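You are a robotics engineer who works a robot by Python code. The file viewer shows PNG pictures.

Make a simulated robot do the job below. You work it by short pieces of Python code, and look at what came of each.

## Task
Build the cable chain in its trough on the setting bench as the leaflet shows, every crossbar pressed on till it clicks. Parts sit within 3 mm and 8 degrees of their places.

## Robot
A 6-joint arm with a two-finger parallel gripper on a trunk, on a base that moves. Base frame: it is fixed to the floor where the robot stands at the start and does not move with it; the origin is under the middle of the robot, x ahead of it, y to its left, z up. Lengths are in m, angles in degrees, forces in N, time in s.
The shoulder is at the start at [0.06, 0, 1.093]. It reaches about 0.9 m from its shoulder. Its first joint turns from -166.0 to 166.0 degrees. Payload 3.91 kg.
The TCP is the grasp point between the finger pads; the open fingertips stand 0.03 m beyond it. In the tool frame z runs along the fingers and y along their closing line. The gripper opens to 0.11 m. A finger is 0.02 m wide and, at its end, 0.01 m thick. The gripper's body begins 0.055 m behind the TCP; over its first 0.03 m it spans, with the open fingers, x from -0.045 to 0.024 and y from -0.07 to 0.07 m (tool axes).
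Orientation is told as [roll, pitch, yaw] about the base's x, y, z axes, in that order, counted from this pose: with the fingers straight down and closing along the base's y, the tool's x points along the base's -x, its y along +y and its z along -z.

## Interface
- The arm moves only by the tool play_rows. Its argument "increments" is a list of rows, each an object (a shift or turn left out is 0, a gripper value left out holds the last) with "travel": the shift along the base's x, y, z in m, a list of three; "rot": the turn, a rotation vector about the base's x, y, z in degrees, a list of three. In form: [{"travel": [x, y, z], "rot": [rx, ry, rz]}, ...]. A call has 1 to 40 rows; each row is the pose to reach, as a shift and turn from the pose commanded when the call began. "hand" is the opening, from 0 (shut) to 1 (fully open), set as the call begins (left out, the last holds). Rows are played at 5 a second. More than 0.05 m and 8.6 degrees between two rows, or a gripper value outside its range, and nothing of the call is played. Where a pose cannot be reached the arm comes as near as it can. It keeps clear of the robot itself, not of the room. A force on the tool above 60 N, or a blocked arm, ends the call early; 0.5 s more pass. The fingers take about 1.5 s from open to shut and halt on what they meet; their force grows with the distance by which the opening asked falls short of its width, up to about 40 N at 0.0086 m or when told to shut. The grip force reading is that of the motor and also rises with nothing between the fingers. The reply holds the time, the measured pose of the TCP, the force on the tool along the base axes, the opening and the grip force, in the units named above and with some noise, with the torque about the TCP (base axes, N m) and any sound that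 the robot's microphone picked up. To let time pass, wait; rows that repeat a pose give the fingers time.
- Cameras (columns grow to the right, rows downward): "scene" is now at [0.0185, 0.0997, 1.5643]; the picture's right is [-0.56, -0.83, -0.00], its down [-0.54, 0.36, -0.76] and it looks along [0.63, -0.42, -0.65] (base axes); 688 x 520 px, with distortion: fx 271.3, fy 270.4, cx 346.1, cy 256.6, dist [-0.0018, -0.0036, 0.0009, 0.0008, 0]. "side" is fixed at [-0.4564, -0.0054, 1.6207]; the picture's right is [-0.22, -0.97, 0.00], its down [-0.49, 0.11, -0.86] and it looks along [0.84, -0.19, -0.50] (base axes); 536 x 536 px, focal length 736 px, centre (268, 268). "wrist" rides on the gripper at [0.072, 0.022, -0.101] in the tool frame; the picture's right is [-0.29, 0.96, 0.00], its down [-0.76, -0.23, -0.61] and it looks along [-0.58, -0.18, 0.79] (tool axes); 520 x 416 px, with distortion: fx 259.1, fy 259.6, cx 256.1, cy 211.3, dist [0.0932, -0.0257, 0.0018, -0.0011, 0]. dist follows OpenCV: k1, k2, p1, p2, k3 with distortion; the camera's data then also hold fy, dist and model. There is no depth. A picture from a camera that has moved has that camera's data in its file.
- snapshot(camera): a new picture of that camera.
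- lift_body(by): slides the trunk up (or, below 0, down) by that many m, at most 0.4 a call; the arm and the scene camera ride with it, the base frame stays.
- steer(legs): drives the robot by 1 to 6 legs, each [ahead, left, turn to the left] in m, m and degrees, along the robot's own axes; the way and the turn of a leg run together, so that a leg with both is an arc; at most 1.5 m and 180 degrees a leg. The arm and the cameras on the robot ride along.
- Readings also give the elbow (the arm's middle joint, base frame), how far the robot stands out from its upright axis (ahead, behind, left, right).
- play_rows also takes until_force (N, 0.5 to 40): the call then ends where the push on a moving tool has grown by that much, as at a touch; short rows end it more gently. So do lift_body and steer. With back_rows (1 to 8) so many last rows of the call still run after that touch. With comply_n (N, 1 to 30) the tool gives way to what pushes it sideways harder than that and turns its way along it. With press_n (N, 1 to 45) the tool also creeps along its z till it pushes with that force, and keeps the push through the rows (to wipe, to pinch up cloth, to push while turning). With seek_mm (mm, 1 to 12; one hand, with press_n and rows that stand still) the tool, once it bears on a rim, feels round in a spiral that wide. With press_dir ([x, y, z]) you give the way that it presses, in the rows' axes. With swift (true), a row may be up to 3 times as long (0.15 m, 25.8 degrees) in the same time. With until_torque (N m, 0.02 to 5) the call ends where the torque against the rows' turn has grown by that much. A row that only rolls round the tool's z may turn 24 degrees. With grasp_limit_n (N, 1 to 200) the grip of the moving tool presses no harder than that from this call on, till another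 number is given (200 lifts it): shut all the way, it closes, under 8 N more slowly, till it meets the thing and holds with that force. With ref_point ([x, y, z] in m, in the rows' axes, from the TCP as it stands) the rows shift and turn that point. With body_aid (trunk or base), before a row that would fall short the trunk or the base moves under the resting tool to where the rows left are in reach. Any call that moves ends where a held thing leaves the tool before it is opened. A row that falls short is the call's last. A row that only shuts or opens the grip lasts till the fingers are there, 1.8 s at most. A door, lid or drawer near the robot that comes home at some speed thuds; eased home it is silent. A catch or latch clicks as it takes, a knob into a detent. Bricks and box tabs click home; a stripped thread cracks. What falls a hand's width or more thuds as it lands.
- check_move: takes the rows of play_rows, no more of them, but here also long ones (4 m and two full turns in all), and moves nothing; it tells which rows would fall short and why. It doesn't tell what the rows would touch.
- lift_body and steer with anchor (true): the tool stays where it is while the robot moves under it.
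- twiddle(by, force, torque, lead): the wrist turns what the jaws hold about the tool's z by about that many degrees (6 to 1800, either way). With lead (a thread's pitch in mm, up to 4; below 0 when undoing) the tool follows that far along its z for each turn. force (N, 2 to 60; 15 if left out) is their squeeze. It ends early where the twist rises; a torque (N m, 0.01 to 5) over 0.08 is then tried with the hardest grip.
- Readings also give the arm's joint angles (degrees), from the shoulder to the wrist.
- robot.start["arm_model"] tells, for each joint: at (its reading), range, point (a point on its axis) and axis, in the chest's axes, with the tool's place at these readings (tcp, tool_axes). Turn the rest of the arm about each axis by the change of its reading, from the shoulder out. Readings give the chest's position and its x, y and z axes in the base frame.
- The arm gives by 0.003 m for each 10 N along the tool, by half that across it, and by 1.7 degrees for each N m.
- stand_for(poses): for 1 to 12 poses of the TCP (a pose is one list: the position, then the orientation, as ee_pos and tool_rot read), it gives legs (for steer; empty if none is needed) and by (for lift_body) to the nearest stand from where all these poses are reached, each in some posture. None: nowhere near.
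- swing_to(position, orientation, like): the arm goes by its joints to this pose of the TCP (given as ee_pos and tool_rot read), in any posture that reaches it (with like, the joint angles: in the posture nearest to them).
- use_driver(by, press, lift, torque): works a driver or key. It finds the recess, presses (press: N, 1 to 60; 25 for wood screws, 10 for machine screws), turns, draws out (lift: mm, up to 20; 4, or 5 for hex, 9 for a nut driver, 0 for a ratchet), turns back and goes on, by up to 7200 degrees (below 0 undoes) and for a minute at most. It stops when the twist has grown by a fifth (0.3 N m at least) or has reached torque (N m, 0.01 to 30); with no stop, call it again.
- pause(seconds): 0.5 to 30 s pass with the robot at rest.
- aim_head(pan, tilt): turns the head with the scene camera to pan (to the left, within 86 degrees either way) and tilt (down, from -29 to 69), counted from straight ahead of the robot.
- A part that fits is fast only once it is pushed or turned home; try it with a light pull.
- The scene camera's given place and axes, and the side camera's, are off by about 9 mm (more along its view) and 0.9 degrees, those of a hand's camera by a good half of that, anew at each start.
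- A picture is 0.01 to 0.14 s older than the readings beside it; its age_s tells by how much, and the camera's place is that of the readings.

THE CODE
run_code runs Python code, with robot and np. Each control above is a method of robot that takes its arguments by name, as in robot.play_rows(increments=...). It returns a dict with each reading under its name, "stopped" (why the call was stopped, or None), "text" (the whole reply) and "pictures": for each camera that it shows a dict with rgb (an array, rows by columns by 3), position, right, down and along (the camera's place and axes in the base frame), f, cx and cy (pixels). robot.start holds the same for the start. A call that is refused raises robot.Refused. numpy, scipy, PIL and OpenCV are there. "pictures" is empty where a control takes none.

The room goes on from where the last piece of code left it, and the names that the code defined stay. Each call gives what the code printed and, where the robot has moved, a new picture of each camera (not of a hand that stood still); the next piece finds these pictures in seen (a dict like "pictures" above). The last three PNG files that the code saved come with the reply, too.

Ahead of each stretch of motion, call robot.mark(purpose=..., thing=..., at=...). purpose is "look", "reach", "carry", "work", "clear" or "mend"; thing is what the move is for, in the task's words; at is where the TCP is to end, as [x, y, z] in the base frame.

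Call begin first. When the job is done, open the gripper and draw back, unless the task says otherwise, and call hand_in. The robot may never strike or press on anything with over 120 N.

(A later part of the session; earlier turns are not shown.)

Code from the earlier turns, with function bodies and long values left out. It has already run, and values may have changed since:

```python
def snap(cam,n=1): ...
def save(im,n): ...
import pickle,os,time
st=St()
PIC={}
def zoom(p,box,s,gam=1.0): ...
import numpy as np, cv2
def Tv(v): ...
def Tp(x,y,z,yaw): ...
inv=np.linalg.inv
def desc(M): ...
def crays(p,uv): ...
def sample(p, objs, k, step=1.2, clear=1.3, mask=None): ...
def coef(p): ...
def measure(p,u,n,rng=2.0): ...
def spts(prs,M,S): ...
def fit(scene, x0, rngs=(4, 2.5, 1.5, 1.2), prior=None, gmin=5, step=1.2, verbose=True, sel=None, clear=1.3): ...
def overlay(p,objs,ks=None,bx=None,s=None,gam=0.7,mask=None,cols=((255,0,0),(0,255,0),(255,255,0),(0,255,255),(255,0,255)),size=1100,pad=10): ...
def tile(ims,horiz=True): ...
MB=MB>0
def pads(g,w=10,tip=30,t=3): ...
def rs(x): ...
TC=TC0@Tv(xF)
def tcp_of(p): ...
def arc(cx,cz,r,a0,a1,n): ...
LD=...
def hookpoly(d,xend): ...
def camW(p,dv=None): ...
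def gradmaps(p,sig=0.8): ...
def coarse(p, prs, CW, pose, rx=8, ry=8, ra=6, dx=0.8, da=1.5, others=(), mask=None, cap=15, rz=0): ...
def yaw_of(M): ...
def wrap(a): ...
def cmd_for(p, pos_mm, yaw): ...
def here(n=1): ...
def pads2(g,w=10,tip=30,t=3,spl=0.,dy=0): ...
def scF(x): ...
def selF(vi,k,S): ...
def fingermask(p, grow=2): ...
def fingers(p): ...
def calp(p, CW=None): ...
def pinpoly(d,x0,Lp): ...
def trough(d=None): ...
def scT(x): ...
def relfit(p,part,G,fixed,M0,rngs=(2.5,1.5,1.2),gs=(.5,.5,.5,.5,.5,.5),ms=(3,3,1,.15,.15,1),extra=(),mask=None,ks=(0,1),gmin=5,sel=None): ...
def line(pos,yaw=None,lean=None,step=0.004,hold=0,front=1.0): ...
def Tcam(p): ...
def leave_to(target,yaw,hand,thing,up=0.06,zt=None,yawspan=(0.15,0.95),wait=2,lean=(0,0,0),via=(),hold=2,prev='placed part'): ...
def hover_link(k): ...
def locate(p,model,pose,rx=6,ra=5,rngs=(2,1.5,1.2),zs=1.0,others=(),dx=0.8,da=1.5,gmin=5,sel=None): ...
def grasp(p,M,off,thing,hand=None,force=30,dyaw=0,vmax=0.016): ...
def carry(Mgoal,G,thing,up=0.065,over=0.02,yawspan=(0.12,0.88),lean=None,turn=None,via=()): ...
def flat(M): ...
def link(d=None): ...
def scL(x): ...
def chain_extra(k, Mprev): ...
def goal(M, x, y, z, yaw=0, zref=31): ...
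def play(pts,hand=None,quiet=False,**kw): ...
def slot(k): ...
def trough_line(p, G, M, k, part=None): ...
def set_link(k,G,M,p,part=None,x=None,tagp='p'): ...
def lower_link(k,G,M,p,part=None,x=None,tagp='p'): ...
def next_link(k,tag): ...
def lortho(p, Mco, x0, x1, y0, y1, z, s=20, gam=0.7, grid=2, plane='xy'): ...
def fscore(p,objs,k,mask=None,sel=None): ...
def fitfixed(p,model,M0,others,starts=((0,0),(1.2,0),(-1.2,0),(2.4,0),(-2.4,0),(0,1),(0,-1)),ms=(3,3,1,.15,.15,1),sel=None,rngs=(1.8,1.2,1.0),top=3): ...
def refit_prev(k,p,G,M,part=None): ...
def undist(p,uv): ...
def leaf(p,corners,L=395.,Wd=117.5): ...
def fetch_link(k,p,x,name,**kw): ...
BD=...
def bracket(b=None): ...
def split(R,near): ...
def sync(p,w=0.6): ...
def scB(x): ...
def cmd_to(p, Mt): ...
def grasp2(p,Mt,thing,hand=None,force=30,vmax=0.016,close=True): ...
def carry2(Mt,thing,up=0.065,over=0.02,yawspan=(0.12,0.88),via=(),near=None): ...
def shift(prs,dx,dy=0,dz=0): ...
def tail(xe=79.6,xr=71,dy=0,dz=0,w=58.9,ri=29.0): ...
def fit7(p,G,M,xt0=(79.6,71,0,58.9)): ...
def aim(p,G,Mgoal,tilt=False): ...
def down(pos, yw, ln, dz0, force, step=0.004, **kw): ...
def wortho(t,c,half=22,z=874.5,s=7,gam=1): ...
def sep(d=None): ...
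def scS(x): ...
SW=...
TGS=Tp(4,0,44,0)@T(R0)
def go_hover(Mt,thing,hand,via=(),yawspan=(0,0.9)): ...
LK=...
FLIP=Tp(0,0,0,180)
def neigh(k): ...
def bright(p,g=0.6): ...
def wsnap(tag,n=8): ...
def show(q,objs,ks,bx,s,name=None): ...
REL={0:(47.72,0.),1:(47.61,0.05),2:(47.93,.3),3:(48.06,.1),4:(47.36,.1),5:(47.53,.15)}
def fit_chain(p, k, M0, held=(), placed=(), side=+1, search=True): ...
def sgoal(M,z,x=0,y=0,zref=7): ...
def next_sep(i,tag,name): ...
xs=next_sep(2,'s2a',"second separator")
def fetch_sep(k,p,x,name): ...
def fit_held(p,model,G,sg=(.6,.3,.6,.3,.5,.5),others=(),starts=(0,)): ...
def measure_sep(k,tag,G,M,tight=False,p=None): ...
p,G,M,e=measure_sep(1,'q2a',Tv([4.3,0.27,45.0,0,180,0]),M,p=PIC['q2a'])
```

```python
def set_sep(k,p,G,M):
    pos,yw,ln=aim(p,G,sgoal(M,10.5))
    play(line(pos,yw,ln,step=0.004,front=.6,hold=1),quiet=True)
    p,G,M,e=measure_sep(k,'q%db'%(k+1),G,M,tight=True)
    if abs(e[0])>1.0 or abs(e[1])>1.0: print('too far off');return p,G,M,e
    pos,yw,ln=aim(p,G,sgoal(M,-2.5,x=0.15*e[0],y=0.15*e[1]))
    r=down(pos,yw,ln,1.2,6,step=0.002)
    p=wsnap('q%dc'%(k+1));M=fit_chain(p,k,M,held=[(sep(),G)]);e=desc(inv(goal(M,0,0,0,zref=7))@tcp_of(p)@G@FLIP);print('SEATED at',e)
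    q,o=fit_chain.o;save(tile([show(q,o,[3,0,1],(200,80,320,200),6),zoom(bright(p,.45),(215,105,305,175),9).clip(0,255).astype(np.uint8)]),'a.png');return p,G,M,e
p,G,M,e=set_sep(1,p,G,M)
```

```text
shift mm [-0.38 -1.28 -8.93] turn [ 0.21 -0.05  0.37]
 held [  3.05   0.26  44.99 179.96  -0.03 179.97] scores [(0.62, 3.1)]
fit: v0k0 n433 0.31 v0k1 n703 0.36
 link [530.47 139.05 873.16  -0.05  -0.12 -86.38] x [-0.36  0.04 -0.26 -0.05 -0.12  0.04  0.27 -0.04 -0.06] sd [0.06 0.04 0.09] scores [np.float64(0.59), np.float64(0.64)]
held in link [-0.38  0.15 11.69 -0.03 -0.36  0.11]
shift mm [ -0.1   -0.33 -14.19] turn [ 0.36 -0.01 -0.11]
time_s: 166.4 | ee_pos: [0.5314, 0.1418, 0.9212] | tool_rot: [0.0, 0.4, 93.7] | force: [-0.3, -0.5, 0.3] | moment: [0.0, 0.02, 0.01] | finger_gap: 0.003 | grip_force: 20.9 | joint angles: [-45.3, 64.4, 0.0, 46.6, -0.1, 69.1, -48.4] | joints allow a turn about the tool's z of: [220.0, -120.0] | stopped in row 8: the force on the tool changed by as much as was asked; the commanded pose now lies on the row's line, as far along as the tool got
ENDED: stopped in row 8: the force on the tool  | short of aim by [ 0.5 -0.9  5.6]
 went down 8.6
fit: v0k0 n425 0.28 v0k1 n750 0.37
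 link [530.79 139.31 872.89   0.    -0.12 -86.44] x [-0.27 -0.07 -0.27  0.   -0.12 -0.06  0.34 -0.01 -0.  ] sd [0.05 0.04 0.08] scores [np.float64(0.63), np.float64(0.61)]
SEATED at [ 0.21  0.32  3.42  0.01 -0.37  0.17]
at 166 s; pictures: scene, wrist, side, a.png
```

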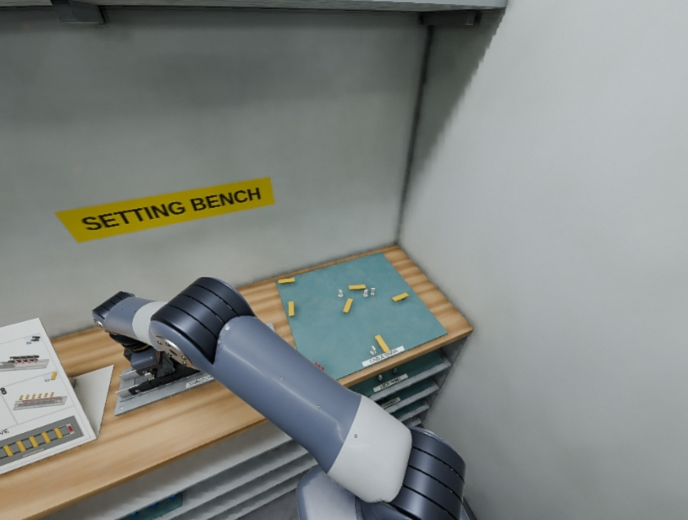

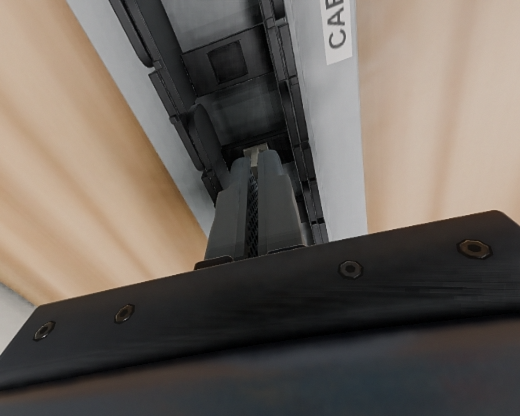

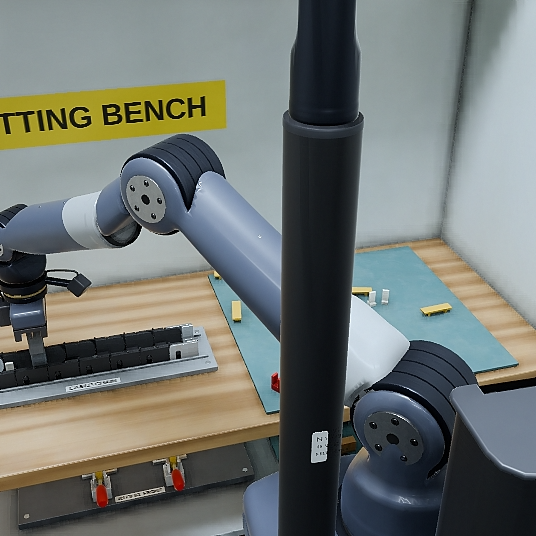

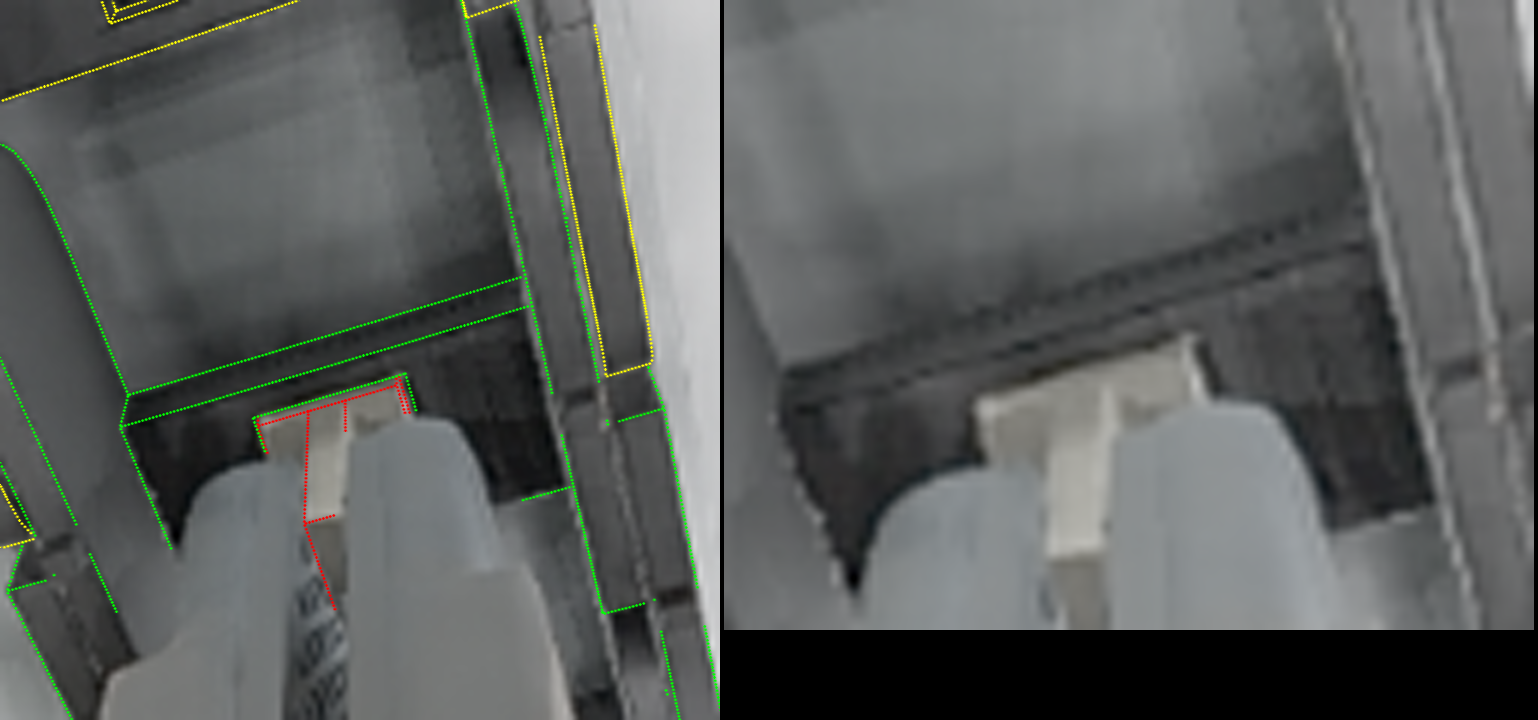

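```python
def fetch_sep(k,p,x,name):
    r=grasp2(p,Tp(*x)@TGS,name,force=20,vmax=0.012)
    assert 0.002<r['finger_gap']<0.0045
    pg=wsnap('s%dc'%(k+1),3);gz=0.5*(44+tcp_of(pg)[2,3]-x[2])+0.7;print(' gz',round(gz,2))
    G=Tv([4.0,0.27,gz,0,180,0]);G=fit_held(pg,sep(),G,sg=(1.0,.3,.1,.2,.3,.3),starts=(-1.6,-.8,0,.8,1.6))
    r=carry2(LK[k]@Tp(0,0,20,0)@FLIP@inv(G),name,up=0.05,over=0.027)
    p,G,M,e=measure_sep(k,'q%da'%(k+1),G,LK[k]);sync(p);return p,G,M,e
xs=next_sep(6,'s3a',"third separator");os.rename('a.png','b.png')
assert coarse.score>10 and np.abs(xs-SW[6])[:2].max()<3.5
p,G,M,e=fetch_sep(2,PIC['s3a'],xs,"third separator")
```

```text
time_s: 172.0 | ee_pos: [0.415, -0.3823, 0.9496] | tool_rot: [0.0, 0.3, 16.2] | force: [0.0, -0.6, -0.2] | mean force: [-0.32, 0.02, 0.07] | moment: [0.01, -0.02, -0.01] | finger_gap: 0.0121 | grip_force: 0.0 | joint angles: [14.7, 26.8, 0.0, 113.0, -0.1, 40.5, -31.0] | joints allow a turn about the tool's z of: [200.0, -140.0]
 sync [ 0.3 -0.6  0.8]
fit: v0k0 n117 0.20
 located [ 409.09 -384.24  869.75   15.19] sd [0.19 0.07 0.47 0.69] off guess [-1.3 -1.8  0.  -0.8] score 12.6
time_s: 173.1 | ee_pos: [0.4124, -0.3849, 0.9139] | tool_rot: [0.1, 0.3, 15.6] | force: [1.2, -0.1, -0.3] | moment: [0.02, 0.02, -0.01] | finger_gap: 0.0121 | grip_force: 0.1 | joint angles: [15.1, 32.5, 0.0, 114.1, -0.2, 33.8, -30.8] | joints allow a turn about the tool's z of: [200.0, -140.0]
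time_s: 174.4 | ee_pos: [0.4122, -0.3847, 0.9141] | tool_rot: [-0.2, 0.1, 15.3] | force: [-0.4, 0.5, 0.3] | mean force: [-0.1, 0.13, 0.04] | moment: [0.0, 0.03, 0.02] | finger_gap: 0.0032 | grip_force: 20.4 | joint angles: [15.0, 32.3, 0.0, 114.4, -0.4, 33.2, -30.0] | joints allow a turn about the tool's z of: [200.0, -140.0]
 gz 44.57
 held [   2.83    0.11   44.56 -179.96   -0.19  179.98] scores [(0.67, 2.8), (0.67, 2.8), (0.37, 4.9), (0.36, 4.9), (0.29, 4.0)]
time_s: 179.3 | ee_pos: [0.5344, 0.0936, 0.9362] | tool_rot: [0.1, 0.1, 93.2] | force: [0.0, -1.1, -0.3] | mean force: [-0.1, 0.07, 0.11] | moment: [-0.02, -0.02, 0.01] | finger_gap: 0.0032 | grip_force: 21.1 | joint angles: [-41.6, 58.0, 0.0, 56.6, 0.0, 65.4, -51.6] | joints allow a turn about the tool's z of: [220.0, -120.0]
 held [   3.      0.13   44.55 -179.97   -0.28  179.95] scores [(0.63, 3.0), (0.63, 3.0), (0.63, 3.0), (0.34, 5.0), (0.33, 0.3), (0.32, 5.0), (0.21, 1.2)]
fit: v0k0 n476 0.41 v0k1 n722 0.45
 link [533.89  91.15 872.74  -0.08  -0.02 -86.36] x [-0.05 -0.    0.64 -0.08 -0.02  0.14  0.11 -0.1  -0.08] sd [0.06 0.05 0.11] scores [np.float64(0.55), np.float64(0.55)]
held in link [ 0.92  0.03 19.05 -0.17 -0.33 -0.4 ]
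 sync [ 0.2 -0.5 -1.3]
at 179 s; pictures: scene, wrist, side, b.png, a.png
```

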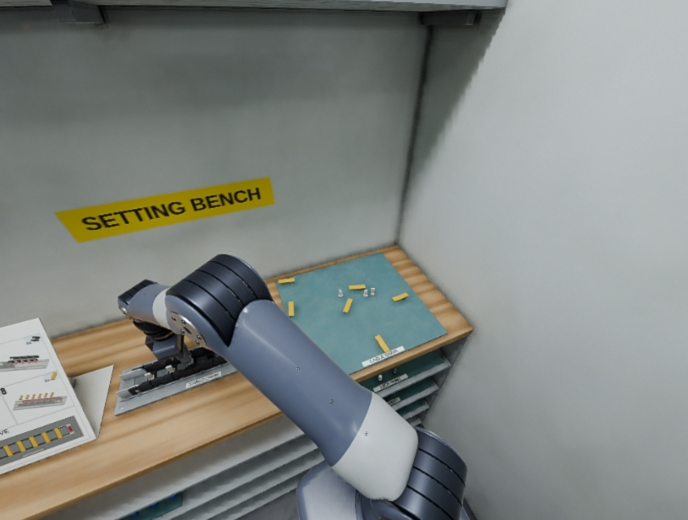

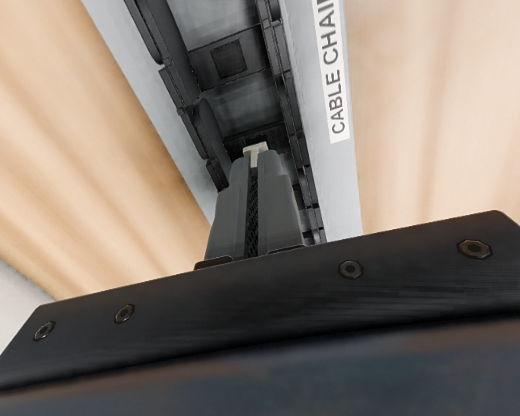

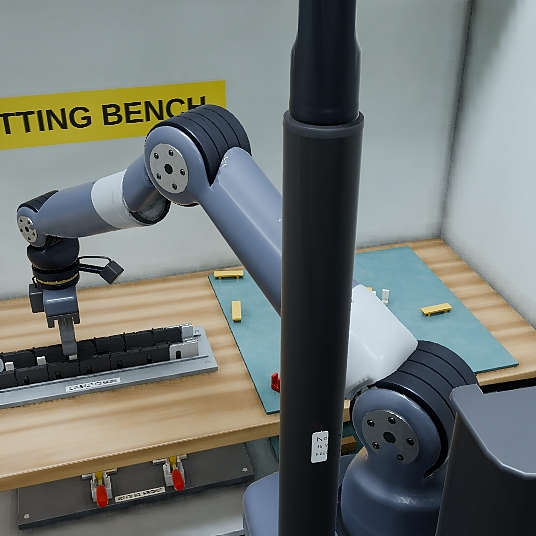

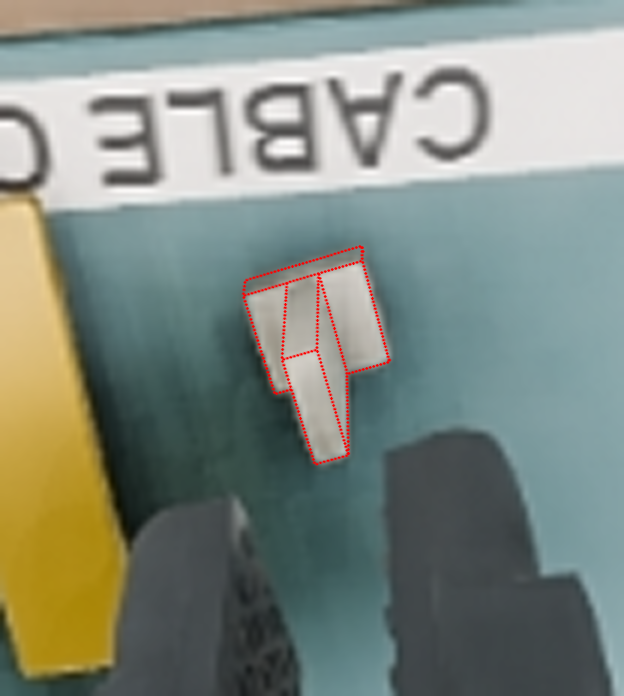

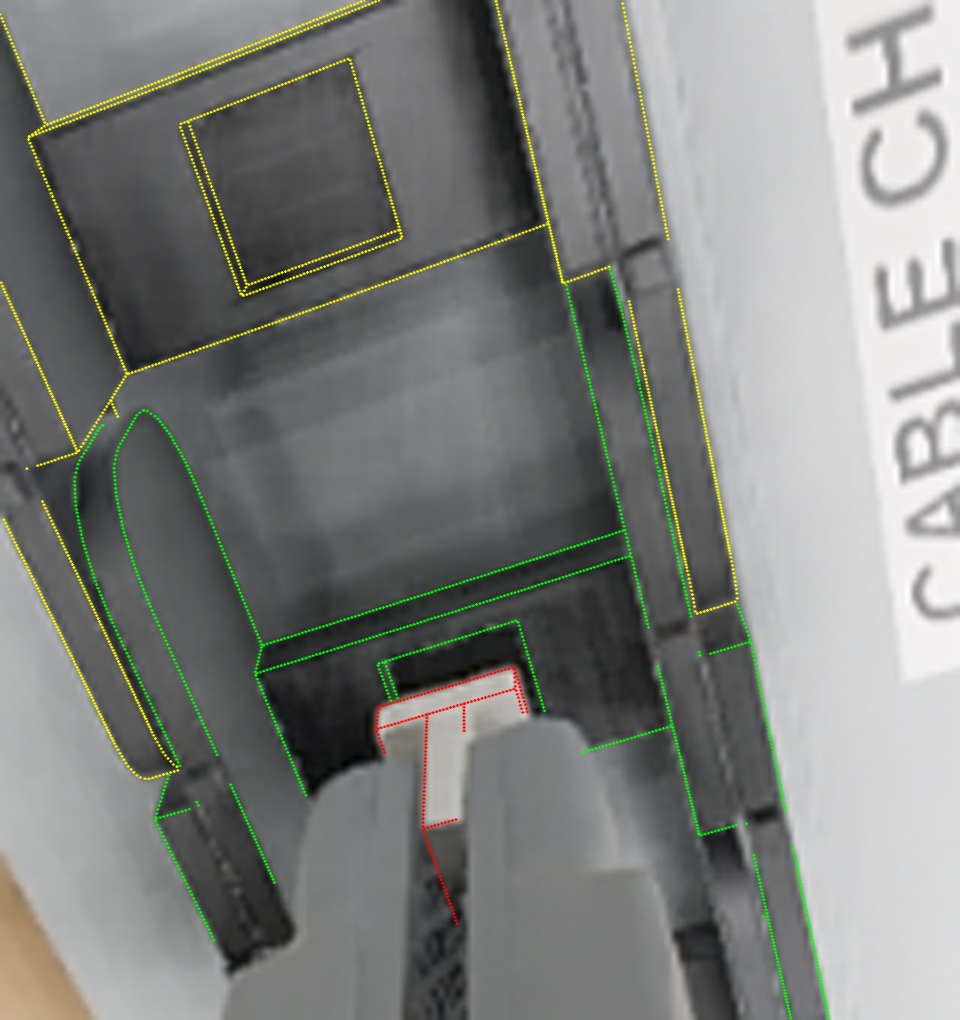

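```python
def fit_chain(p,k,M0,held=(),placed=(),side=+1,search=True,starts=(0,.7,-.7)):
    q=bright(p);C=camW(p);lk=link()
    nb,rel=((lk if k<5 else bracket()),np.array(REL[k])) if side>0 else ((lk,-np.array(REL[k-1])) if k>0 else (trough(),np.array([-24.85,0])))
    far=neigh(k)[0 if side>0 else 1];far=(far[0],inv(LK[k])@far[1])
    base=[(a,inv(TC)@G) for a,G in held]+[fingers(p)]
    def objs(M,r): return [(lk,C@M),(nb,C@M@Tp(rel[0]+r[0],rel[1]+r[1],0,r[2])),(far[0],C@M@far[1])]+[(a,C@M@b) for a,b in placed]+base
    M=flat(M0)
    if search:
        both=lk+shift(nb,*rel) if (side>0 or k>0) else lk
        M=Tp(*coarse(q,both,C,desc(M)[[0,1,2,5]],rx=3.6,ry=3.6,ra=0,dx=.4,rz=1,others=objs(M,[0,0,0])[2:],mask=MB))
    sg=np.array([3,3,1,.15,.15,.5,.3,.3,.3]);res=[]
    for s in starts:
        x0=np.zeros(9);x0[0]=s
        x,sd=fit(lambda x:[(q,objs(M@Tv(x[:6]),x[6:]),[0,1],MB)],x0,rngs=(1.4,1.1,1.0),prior=lambda x:x/sg*.6,gmin=4,verbose=False,step=1.4)
        o=objs(M@Tv(x[:6]),x[6:]);res.append((fscore(q,o,0)+fscore(q,o,1),x))
    res.sort(key=lambda a:-a[0]);x=res[0][1];M=M@Tv(x[:6]);fit_chain.o=(q,objs(M,x[6:]))
    print(' link',desc(M),'rel',x[6:].round(2),'starts',[(round(float(a),2),b[:3].round(1).tolist()) for a,b in res])
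    return M
p,G,M,e=measure_sep(2,'q3a',G,M,tight=True,p=PIC['q3a'])
```

```text
held [   3.      0.13   44.55 -179.97   -0.31  179.91] scores [(0.63, 3.0)]
 link [533.91  91.08 872.89  -0.    -0.08 -86.46] rel [ 0.07 -0.08 -0.06] starts [(1.09, [0.1, 0.4, 0.1]), (1.08, [0.1, 0.4, 0.2]), (1.06, [0.1, 0.4, 0.2])]
held in link [ 0.87  0.03 18.9  -0.17 -0.36 -0.26]
at 179 s; pictures: a.png
```

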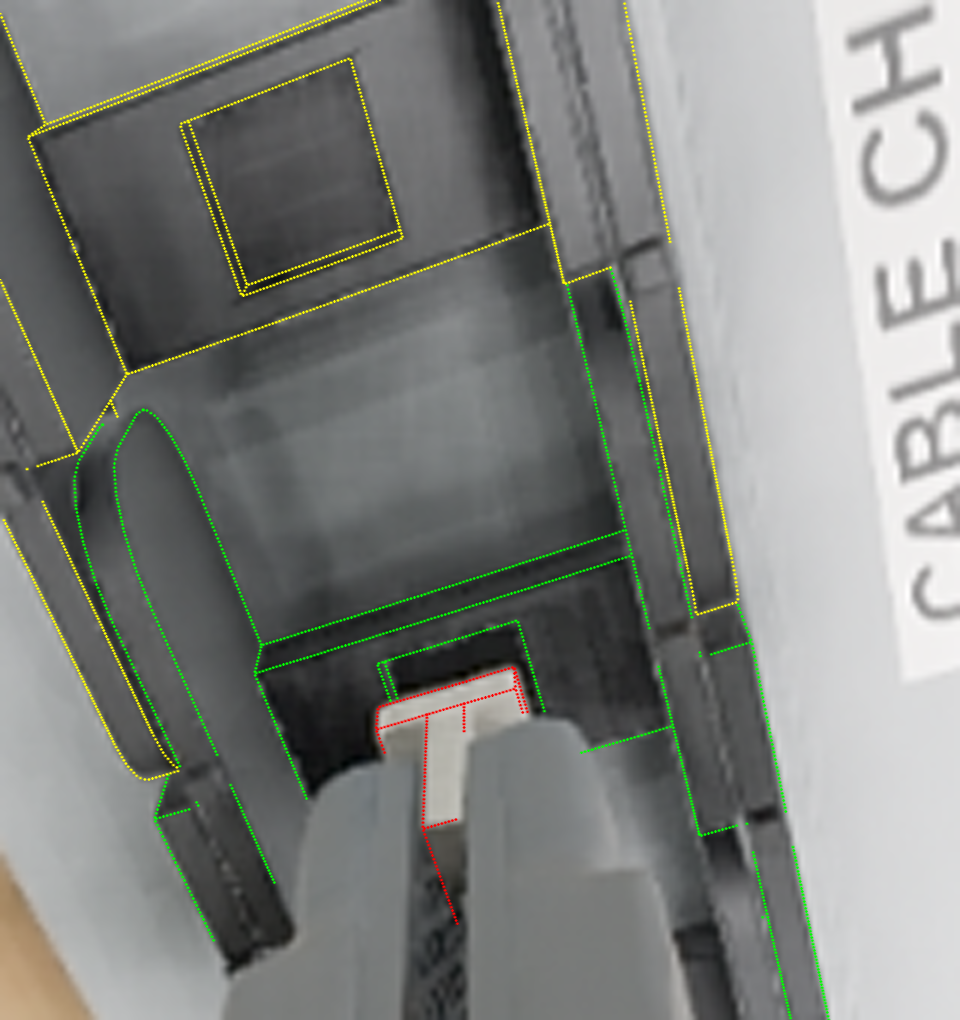

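```python
p,G,M,e=set_sep(2,p,G,M)
```

```text
shift mm [-0.1   0.86 -8.4 ] turn [ 0.37 -0.14  0.26]
 held [   2.98    0.12   44.54 -179.98   -0.4   179.89] scores [(0.63, 3.0)]
 link [534.14  91.26 872.84   0.05  -0.11 -86.46] rel [-0.05 -0.08 -0.08] starts [(1.13, [-0.2, 0.2, -0.0]), (1.12, [-0.1, 0.2, -0.0]), (1.03, [-0.1, 0.2, -0.0])]
held in link [ 0.52 -0.17 11.64 -0.12 -0.52  0.23]
shift mm [  0.13   0.45 -14.14] turn [ 0.52 -0.08 -0.23]
time_s: 182.7 | ee_pos: [0.5335, 0.096, 0.92] | tool_rot: [0.0, 0.2, 93.6] | force: [0.6, -0.5, 0.3] | moment: [0.02, -0.02, -0.04] | finger_gap: 0.0032 | grip_force: 21.0 | joint angles: [-41.8, 59.7, 0.0, 56.5, 0.0, 63.9, -51.9] | joints allow a turn about the tool's z of: [220.0, -120.0] | stopped in row 8: the force on the tool changed by as much as was asked; the commanded pose now lies on the row's line, as far along as the tool got
ENDED: stopped in row 8: the force on the tool  | short of aim by [-0.9  2.   4.7]
 went down 9.4
 link [533.64  91.52 873.     0.    -0.12 -86.35] rel [-0.07 -0.07 -0.11] starts [(1.18, [-0.2, 0.3, -0.8]), (1.17, [-0.2, 0.3, -0.8]), (1.1, [-0.2, 0.3, -0.8])]
SEATED at [-0.7   0.04  2.35 -0.1  -0.58  0.13]
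at 183 s; pictures: scene, wrist, side, a.png
```

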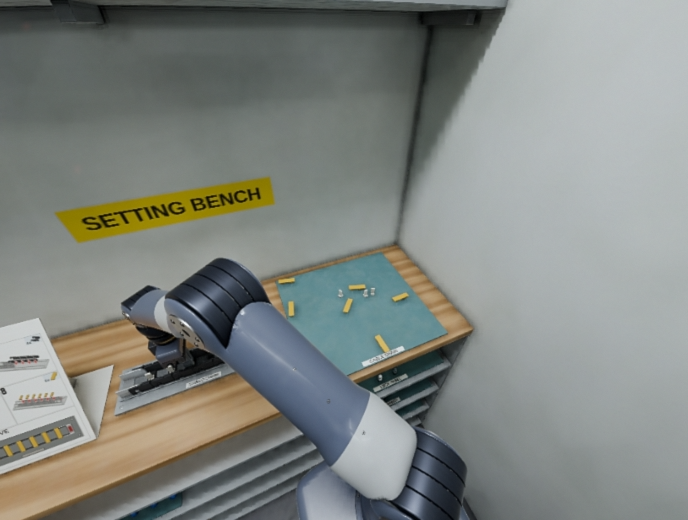

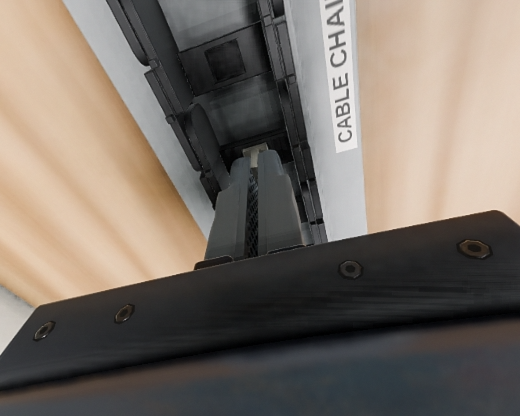

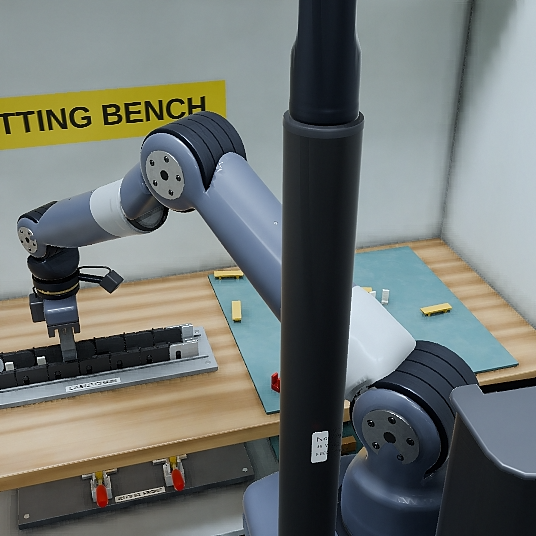

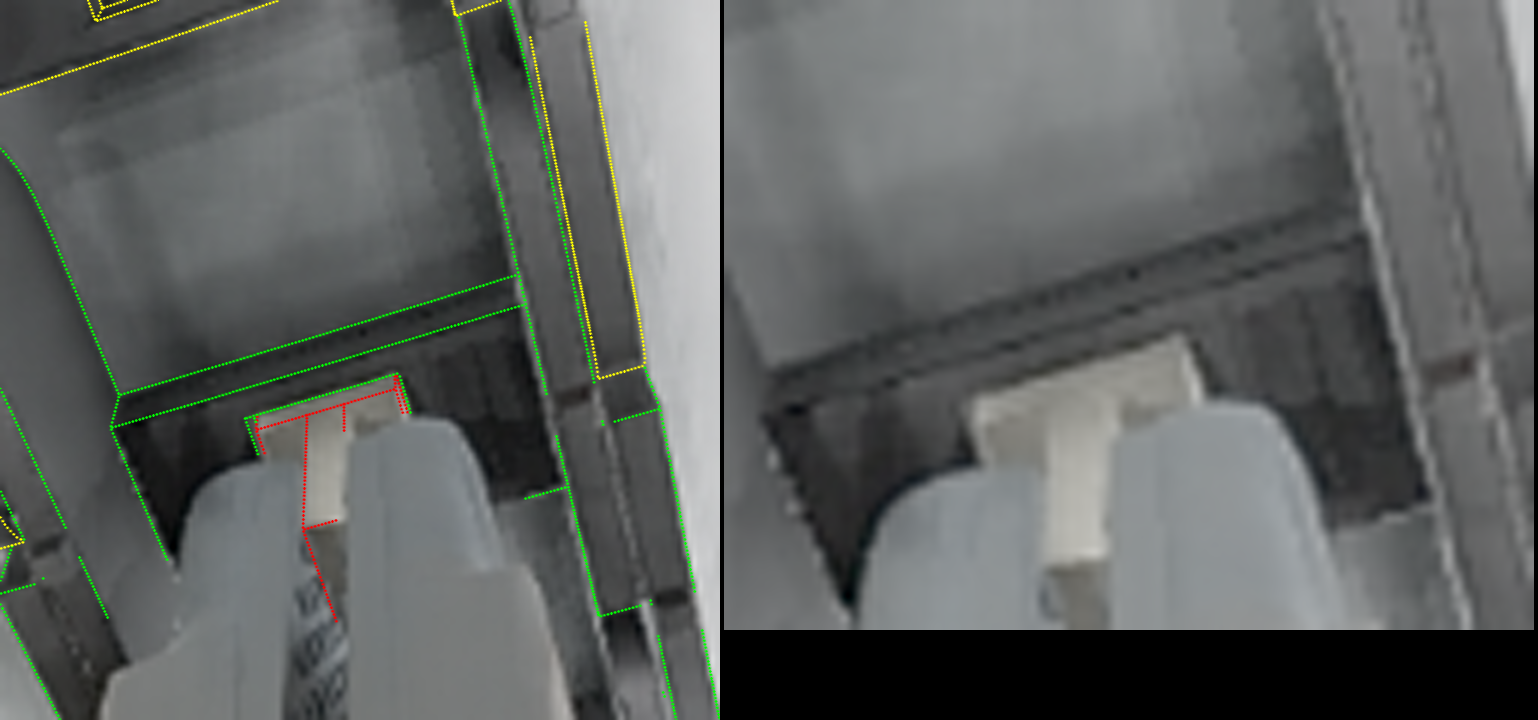

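```python
xs=next_sep(3,'s4a',"fourth separator");os.rename('a.png','b.png')
assert coarse.score>10 and np.abs(xs-SW[3])[:2].max()<3.5
p,G,M,e=fetch_sep(3,PIC['s4a'],xs,"fourth separator")
```

```text
time_s: 187.9 | ee_pos: [0.6423, -0.3635, 0.9486] | tool_rot: [0.0, 0.2, 28.8] | force: [0.0, 0.3, 0.2] | mean force: [0.22, -0.12, 0.2] | moment: [-0.04, 0.0, 0.01] | finger_gap: 0.0119 | grip_force: 0.0 | joint angles: [6.8, 52.1, 0.0, 65.9, -0.1, 62.1, -35.6] | joints allow a turn about the tool's z of: [200.0, -130.0]
 sync [-1.   0.2  1. ]
fit: v0k0 n118 0.23
 located [ 639.16 -365.37  869.82   28.77] sd [0.2  0.07 0.48 0.74] off guess [-0.6 -0.4  0.1  0.3] score 12.5
time_s: 189.1 | ee_pos: [0.6431, -0.3641, 0.9144] | tool_rot: [0.0, 0.3, 28.3] | force: [0.7, 0.2, 0.9] | moment: [-0.02, 0.0, -0.01] | finger_gap: 0.0119 | grip_force: 0.2 | joint angles: [6.9, 55.5, 0.0, 66.6, -0.1, 58.1, -35.2] | joints allow a turn about the tool's z of: [200.0, -130.0]
time_s: 189.8 | ee_pos: [0.6427, -0.3639, 0.9146] | tool_rot: [0.1, 0.4, 28.3] | force: [-0.2, 0.2, -0.2] | mean force: [0.17, -0.05, -0.18] | moment: [0.0, 0.03, 0.02] | finger_gap: 0.0031 | grip_force: 20.4 | joint angles: [6.9, 55.5, 0.0, 66.5, -0.2, 58.3, -35.1] | joints allow a turn about the tool's z of: [200.0, -130.0]
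 gz 44.61
 held [   3.32    0.12   44.61 -179.97   -0.08  179.98] scores [(0.63, 3.3), (0.63, 3.3), (0.62, 3.3), (0.36, 5.3), (0.36, 5.2)]
time_s: 193.9 | ee_pos: [0.5371, 0.0467, 0.9378] | tool_rot: [0.2, 0.1, 93.5] | force: [-0.6, -0.3, 0.2] | mean force: [0.17, -0.01, 0.03] | moment: [0.02, 0.01, 0.0] | finger_gap: 0.0028 | grip_force: 20.2 | joint angles: [-37.8, 54.1, 0.0, 64.3, 0.0, 61.7, -55.7] | joints allow a turn about the tool's z of: [220.0, -110.0]
 held [   3.42    0.19   44.59 -179.97   -0.33  179.94] scores [(0.64, 3.4), (0.64, 3.4), (0.63, 3.4), (0.35, 5.4), (0.35, 5.4), (0.3, 1.6), (0.3, 1.6)]
 link [536.6   43.23 873.37  -0.06  -0.08 -86.4 ] rel [-0.12 -0.33 -0.11] starts [(1.15, [0.3, 0.1, 1.3]), (1.15, [0.2, 0.1, 1.3]), (1.05, [0.3, 0.1, 1.3])]
held in link [ 1.11  0.09 19.72 -0.27 -0.41 -0.1 ]
 sync [ 0.1 -0.3 -0. ]
at 194 s; pictures: scene, wrist, side, b.png, a.png
```

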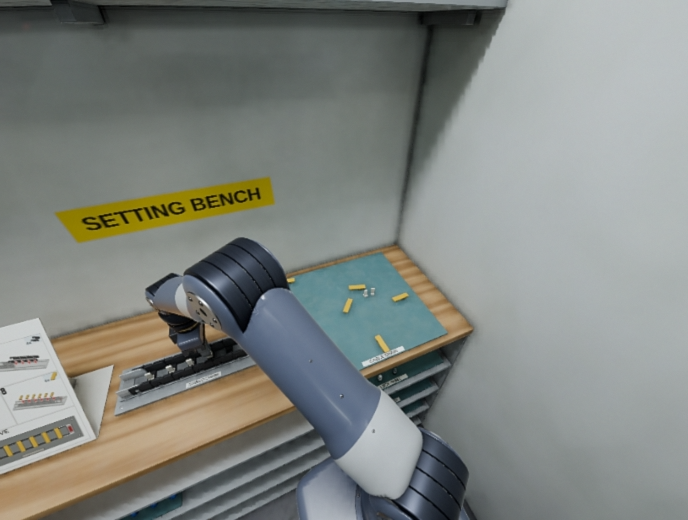

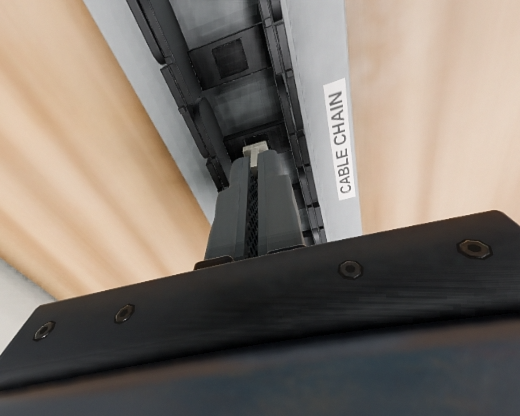

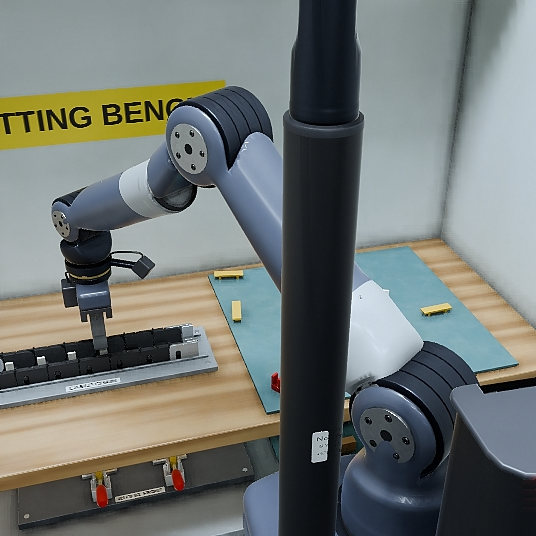

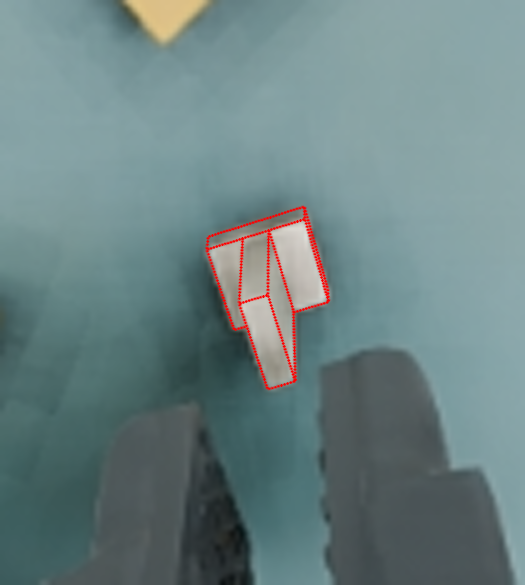

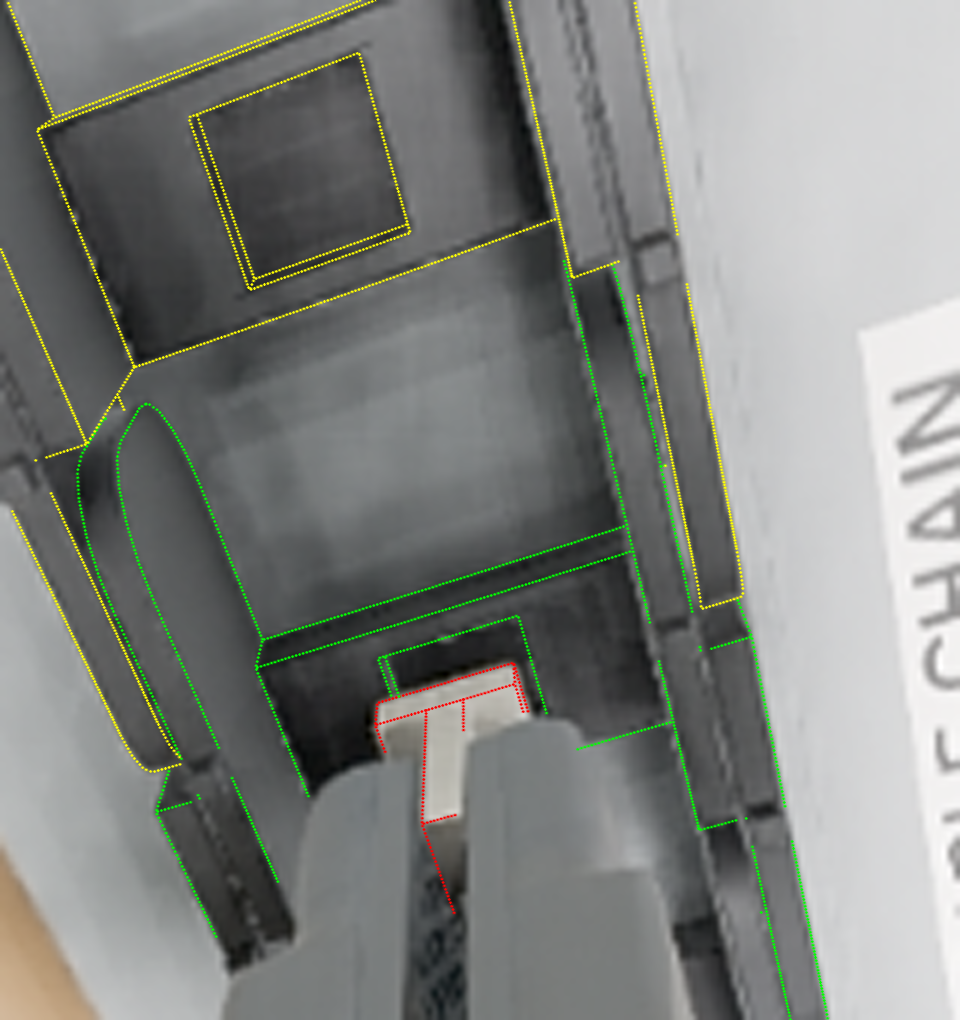

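```python
def set_sep(k,p,G,M):
    pos,yw,ln=aim(p,G,sgoal(M,10.5))
    play(line(pos,yw,ln,step=0.004,front=.6,hold=2),quiet=True)
    p,G,M,e=measure_sep(k,'q%db'%(k+1),G,M,tight=True)
    if abs(e[0])>1.0 or abs(e[1])>1.0: print('too far off');return p,G,M,e
    pos,yw,ln=aim(p,G,sgoal(M,-2.5,x=0.3*e[0],y=0.3*e[1]))
    r=down(pos,yw,ln,1.2,6,step=0.002)
    p=wsnap('q%dc'%(k+1));M=fit_chain(p,k,M,held=[(sep(),G)]);e=desc(inv(goal(M,0,0,0,zref=7))@tcp_of(p)@G@FLIP);print('SEATED at',e)
    q,o=fit_chain.o;save(tile([show(q,o,[3,0,1],(200,80,320,200),6),zoom(bright(p,.45),(215,105,305,175),9).clip(0,255).astype(np.uint8)]),'a.png');return p,G,M,e
p,G,M,e=set_sep(3,p,G,M)
```

```text
shift mm [-0.17  1.11 -9.22] turn [ 0.42 -0.25  0.1 ]
 held [   3.41    0.17   44.58 -179.95   -0.43  179.93] scores [(0.65, 3.4)]
 link [537.42  42.42 873.    -0.05  -0.02 -86.4 ] rel [-0.19 -0.38 -0.13] starts [(1.17, [0.0, 0.0, -0.4]), (1.16, [-0.1, 0.0, -0.4]), (1.09, [0.1, 0.0, -0.4])]
held in link [-0.01 -0.27 10.3  -0.32 -0.5  -0.1 ]
shift mm [  0.18   0.01 -12.8 ] turn [ 0.52 -0.28  0.11]
time_s: 197.1 | ee_pos: [0.5379, 0.0475, 0.9209] | tool_rot: [0.2, 0.1, 93.5] | force: [-1.0, -0.1, 0.6] | moment: [0.01, -0.02, 0.0] | finger_gap: 0.0028 | grip_force: 20.1 | joint angles: [-37.8, 55.8, 0.0, 64.4, 0.0, 59.9, -55.6] | joints allow a turn about the tool's z of: [220.0, -110.0] | stopped in row 7: the force on the tool changed by as much as was asked; the commanded pose now lies on the row's line, as far along as the tool got
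ENDED: stopped in row 7: the force on the tool  | short of aim by [0.5 1.3 5.4]
 went down 7.4
 link [536.53  44.01 872.77  -0.08  -0.15 -86.4 ] rel [-0.07 -0.18 -0.09] starts [(1.24, [0.0, -0.1, 0.8]), (1.23, [0.0, -0.1, 0.8]), (0.99, [0.8, -0.1, 0.7])]
SEATED at [-0.12  0.39  2.75 -0.33 -0.52 -0.06]
at 197 s; pictures: scene, wrist, side, a.png
```

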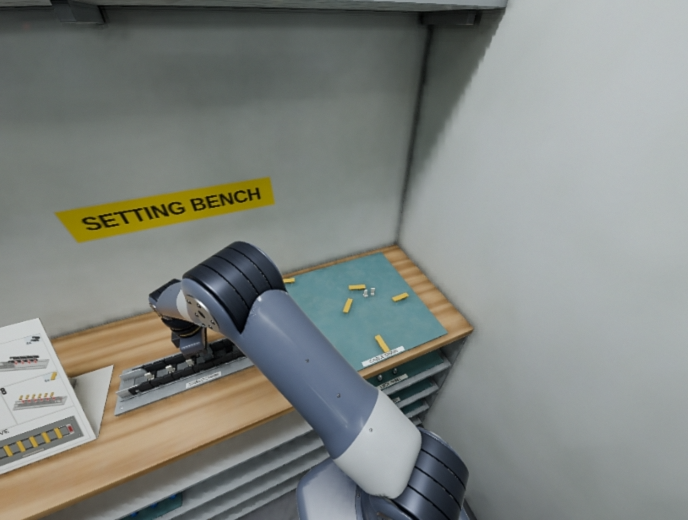

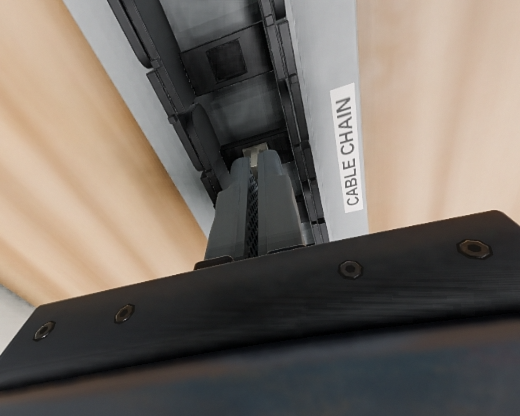

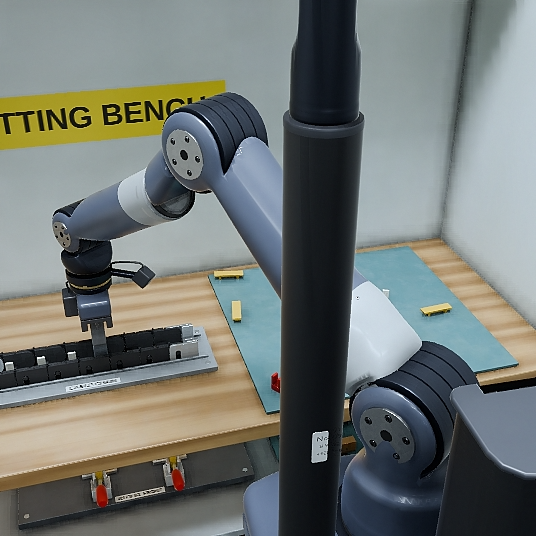

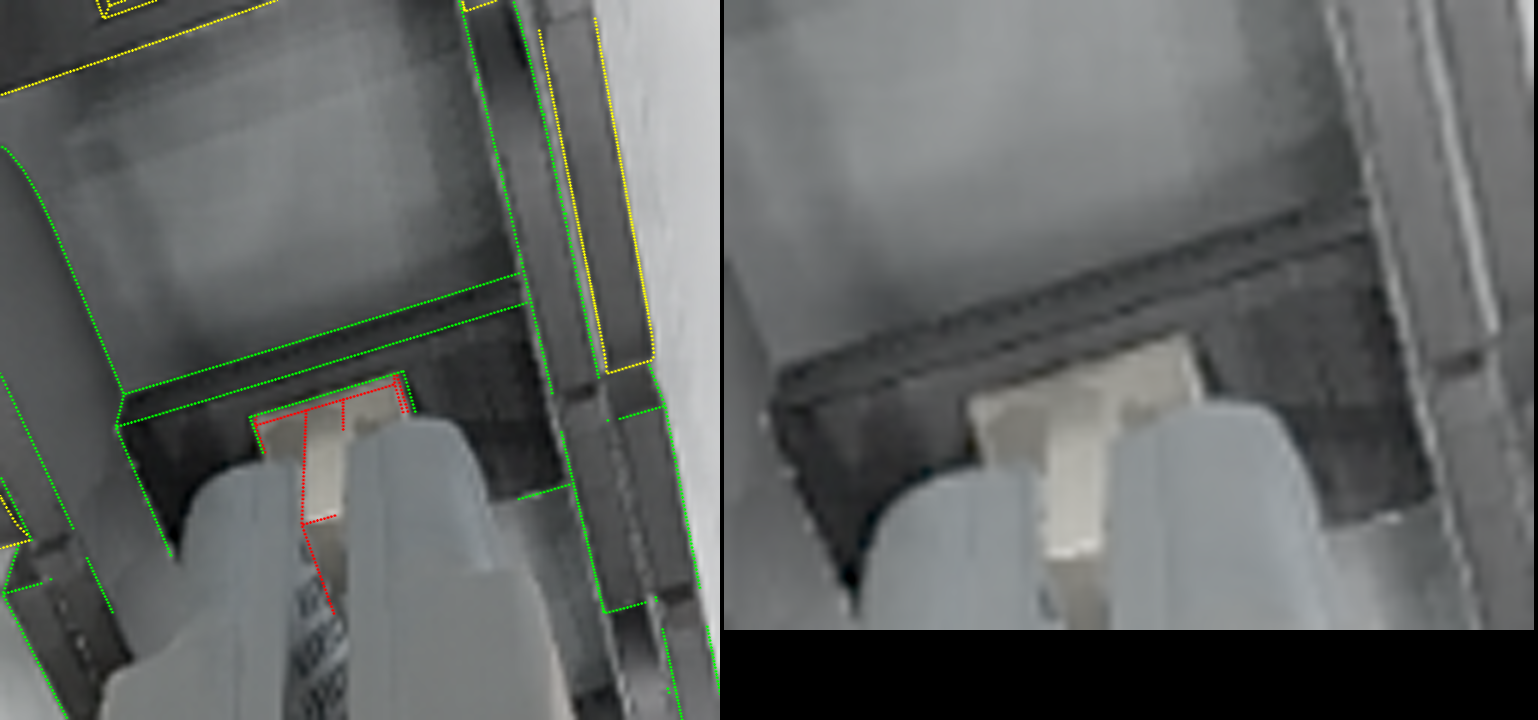

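```python
xs=next_sep(4,'s5a',"fifth separator");os.rename('a.png','b.png')
assert coarse.score>10 and np.abs(xs-SW[4])[:2].max()<3.5
p,G,M,e=fetch_sep(4,PIC['s5a'],xs,"fifth separator")
```

```text
time_s: 202.2 | ee_pos: [0.6141, -0.4415, 0.9473] | tool_rot: [-0.2, 0.1, 97.6] | force: [-0.2, 0.8, 0.1] | mean force: [0.13, 0.06, -0.09] | moment: [0.01, 0.0, -0.03] | finger_gap: 0.0118 | grip_force: 0.0 | joint angles: [15.6, 50.2, 0.0, 70.0, 0.0, 59.4, -113.1] | joints allow a turn about the tool's z of: [280.0, -60.0]
 sync [ 1.3  1.5 -1.3]
fit: v0k0 n116 0.25
 located [ 614.   -445.68  869.62   97.99] sd [0.08 0.19 0.47 0.79] off guess [ 1.   0.9 -0.1  0.5] score 12.1
time_s: 203.3 | ee_pos: [0.6122, -0.4419, 0.9138] | tool_rot: [-0.2, 0.1, 97.6] | force: [0.3, 1.0, -0.2] | moment: [0.02, -0.01, 0.01] | finger_gap: 0.0118 | grip_force: 0.1 | joint angles: [15.7, 53.4, 0.0, 70.9, 0.0, 55.4, -113.2] | joints allow a turn about the tool's z of: [280.0, -60.0]
time_s: 205.1 | ee_pos: [0.6115, -0.4429, 0.9148] | tool_rot: [-0.1, 0.1, 97.5] | force: [-0.8, -0.4, 0.4] | mean force: [-0.06, 0.07, 0.19] | moment: [0.01, 0.03, -0.01] | finger_gap: 0.0033 | grip_force: 21.0 | joint angles: [15.8, 53.4, 0.0, 70.8, -0.1, 55.5, -113.2] | joints allow a turn about the tool's z of: [280.0, -60.0]
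 gz 44.92
 held [   3.88    0.19   44.92 -179.98   -0.09 -179.99] scores [(0.69, 3.9), (0.69, 3.9), (0.69, 3.9), (0.41, 5.8), (0.3, 2.0)]
time_s: 208.8 | ee_pos: [0.5381, -0.0019, 0.9389] | tool_rot: [-0.3, 0.1, 93.4] | force: [-0.4, 0.0, -0.1] | mean force: [0.01, -0.13, 0.18] | moment: [-0.04, 0.02, -0.02] | finger_gap: 0.0033 | grip_force: 21.4 | joint angles: [-33.6, 50.4, 0.0, 71.7, -0.2, 57.6, -59.8] | joints allow a turn about the tool's z of: [230.0, -110.0]
 held [   3.98    0.09   44.9  -179.97   -0.39 -179.98] scores [(0.59, 4.0), (0.59, 4.0), (0.59, 4.0), (0.34, 6.0), (0.34, 6.0), (0.29, 1.4), (0.26, 2.5)]
 link [539.2   -5.06 873.9   -0.07  -0.07 -86.46] rel [-0.09 -0.14 -0.14] starts [(1.2, [-0.1, 0.1, -0.2]), (1.2, [-0.1, 0.1, -0.2]), (1.06, [-0.1, 0.1, -0.2])]
held in link [ 1.46 -0.74 19.06  0.21 -0.44 -0.11]
 sync [-1.6 -0.4 -0.2]
at 209 s; pictures: scene, wrist, side, b.png, a.png
```

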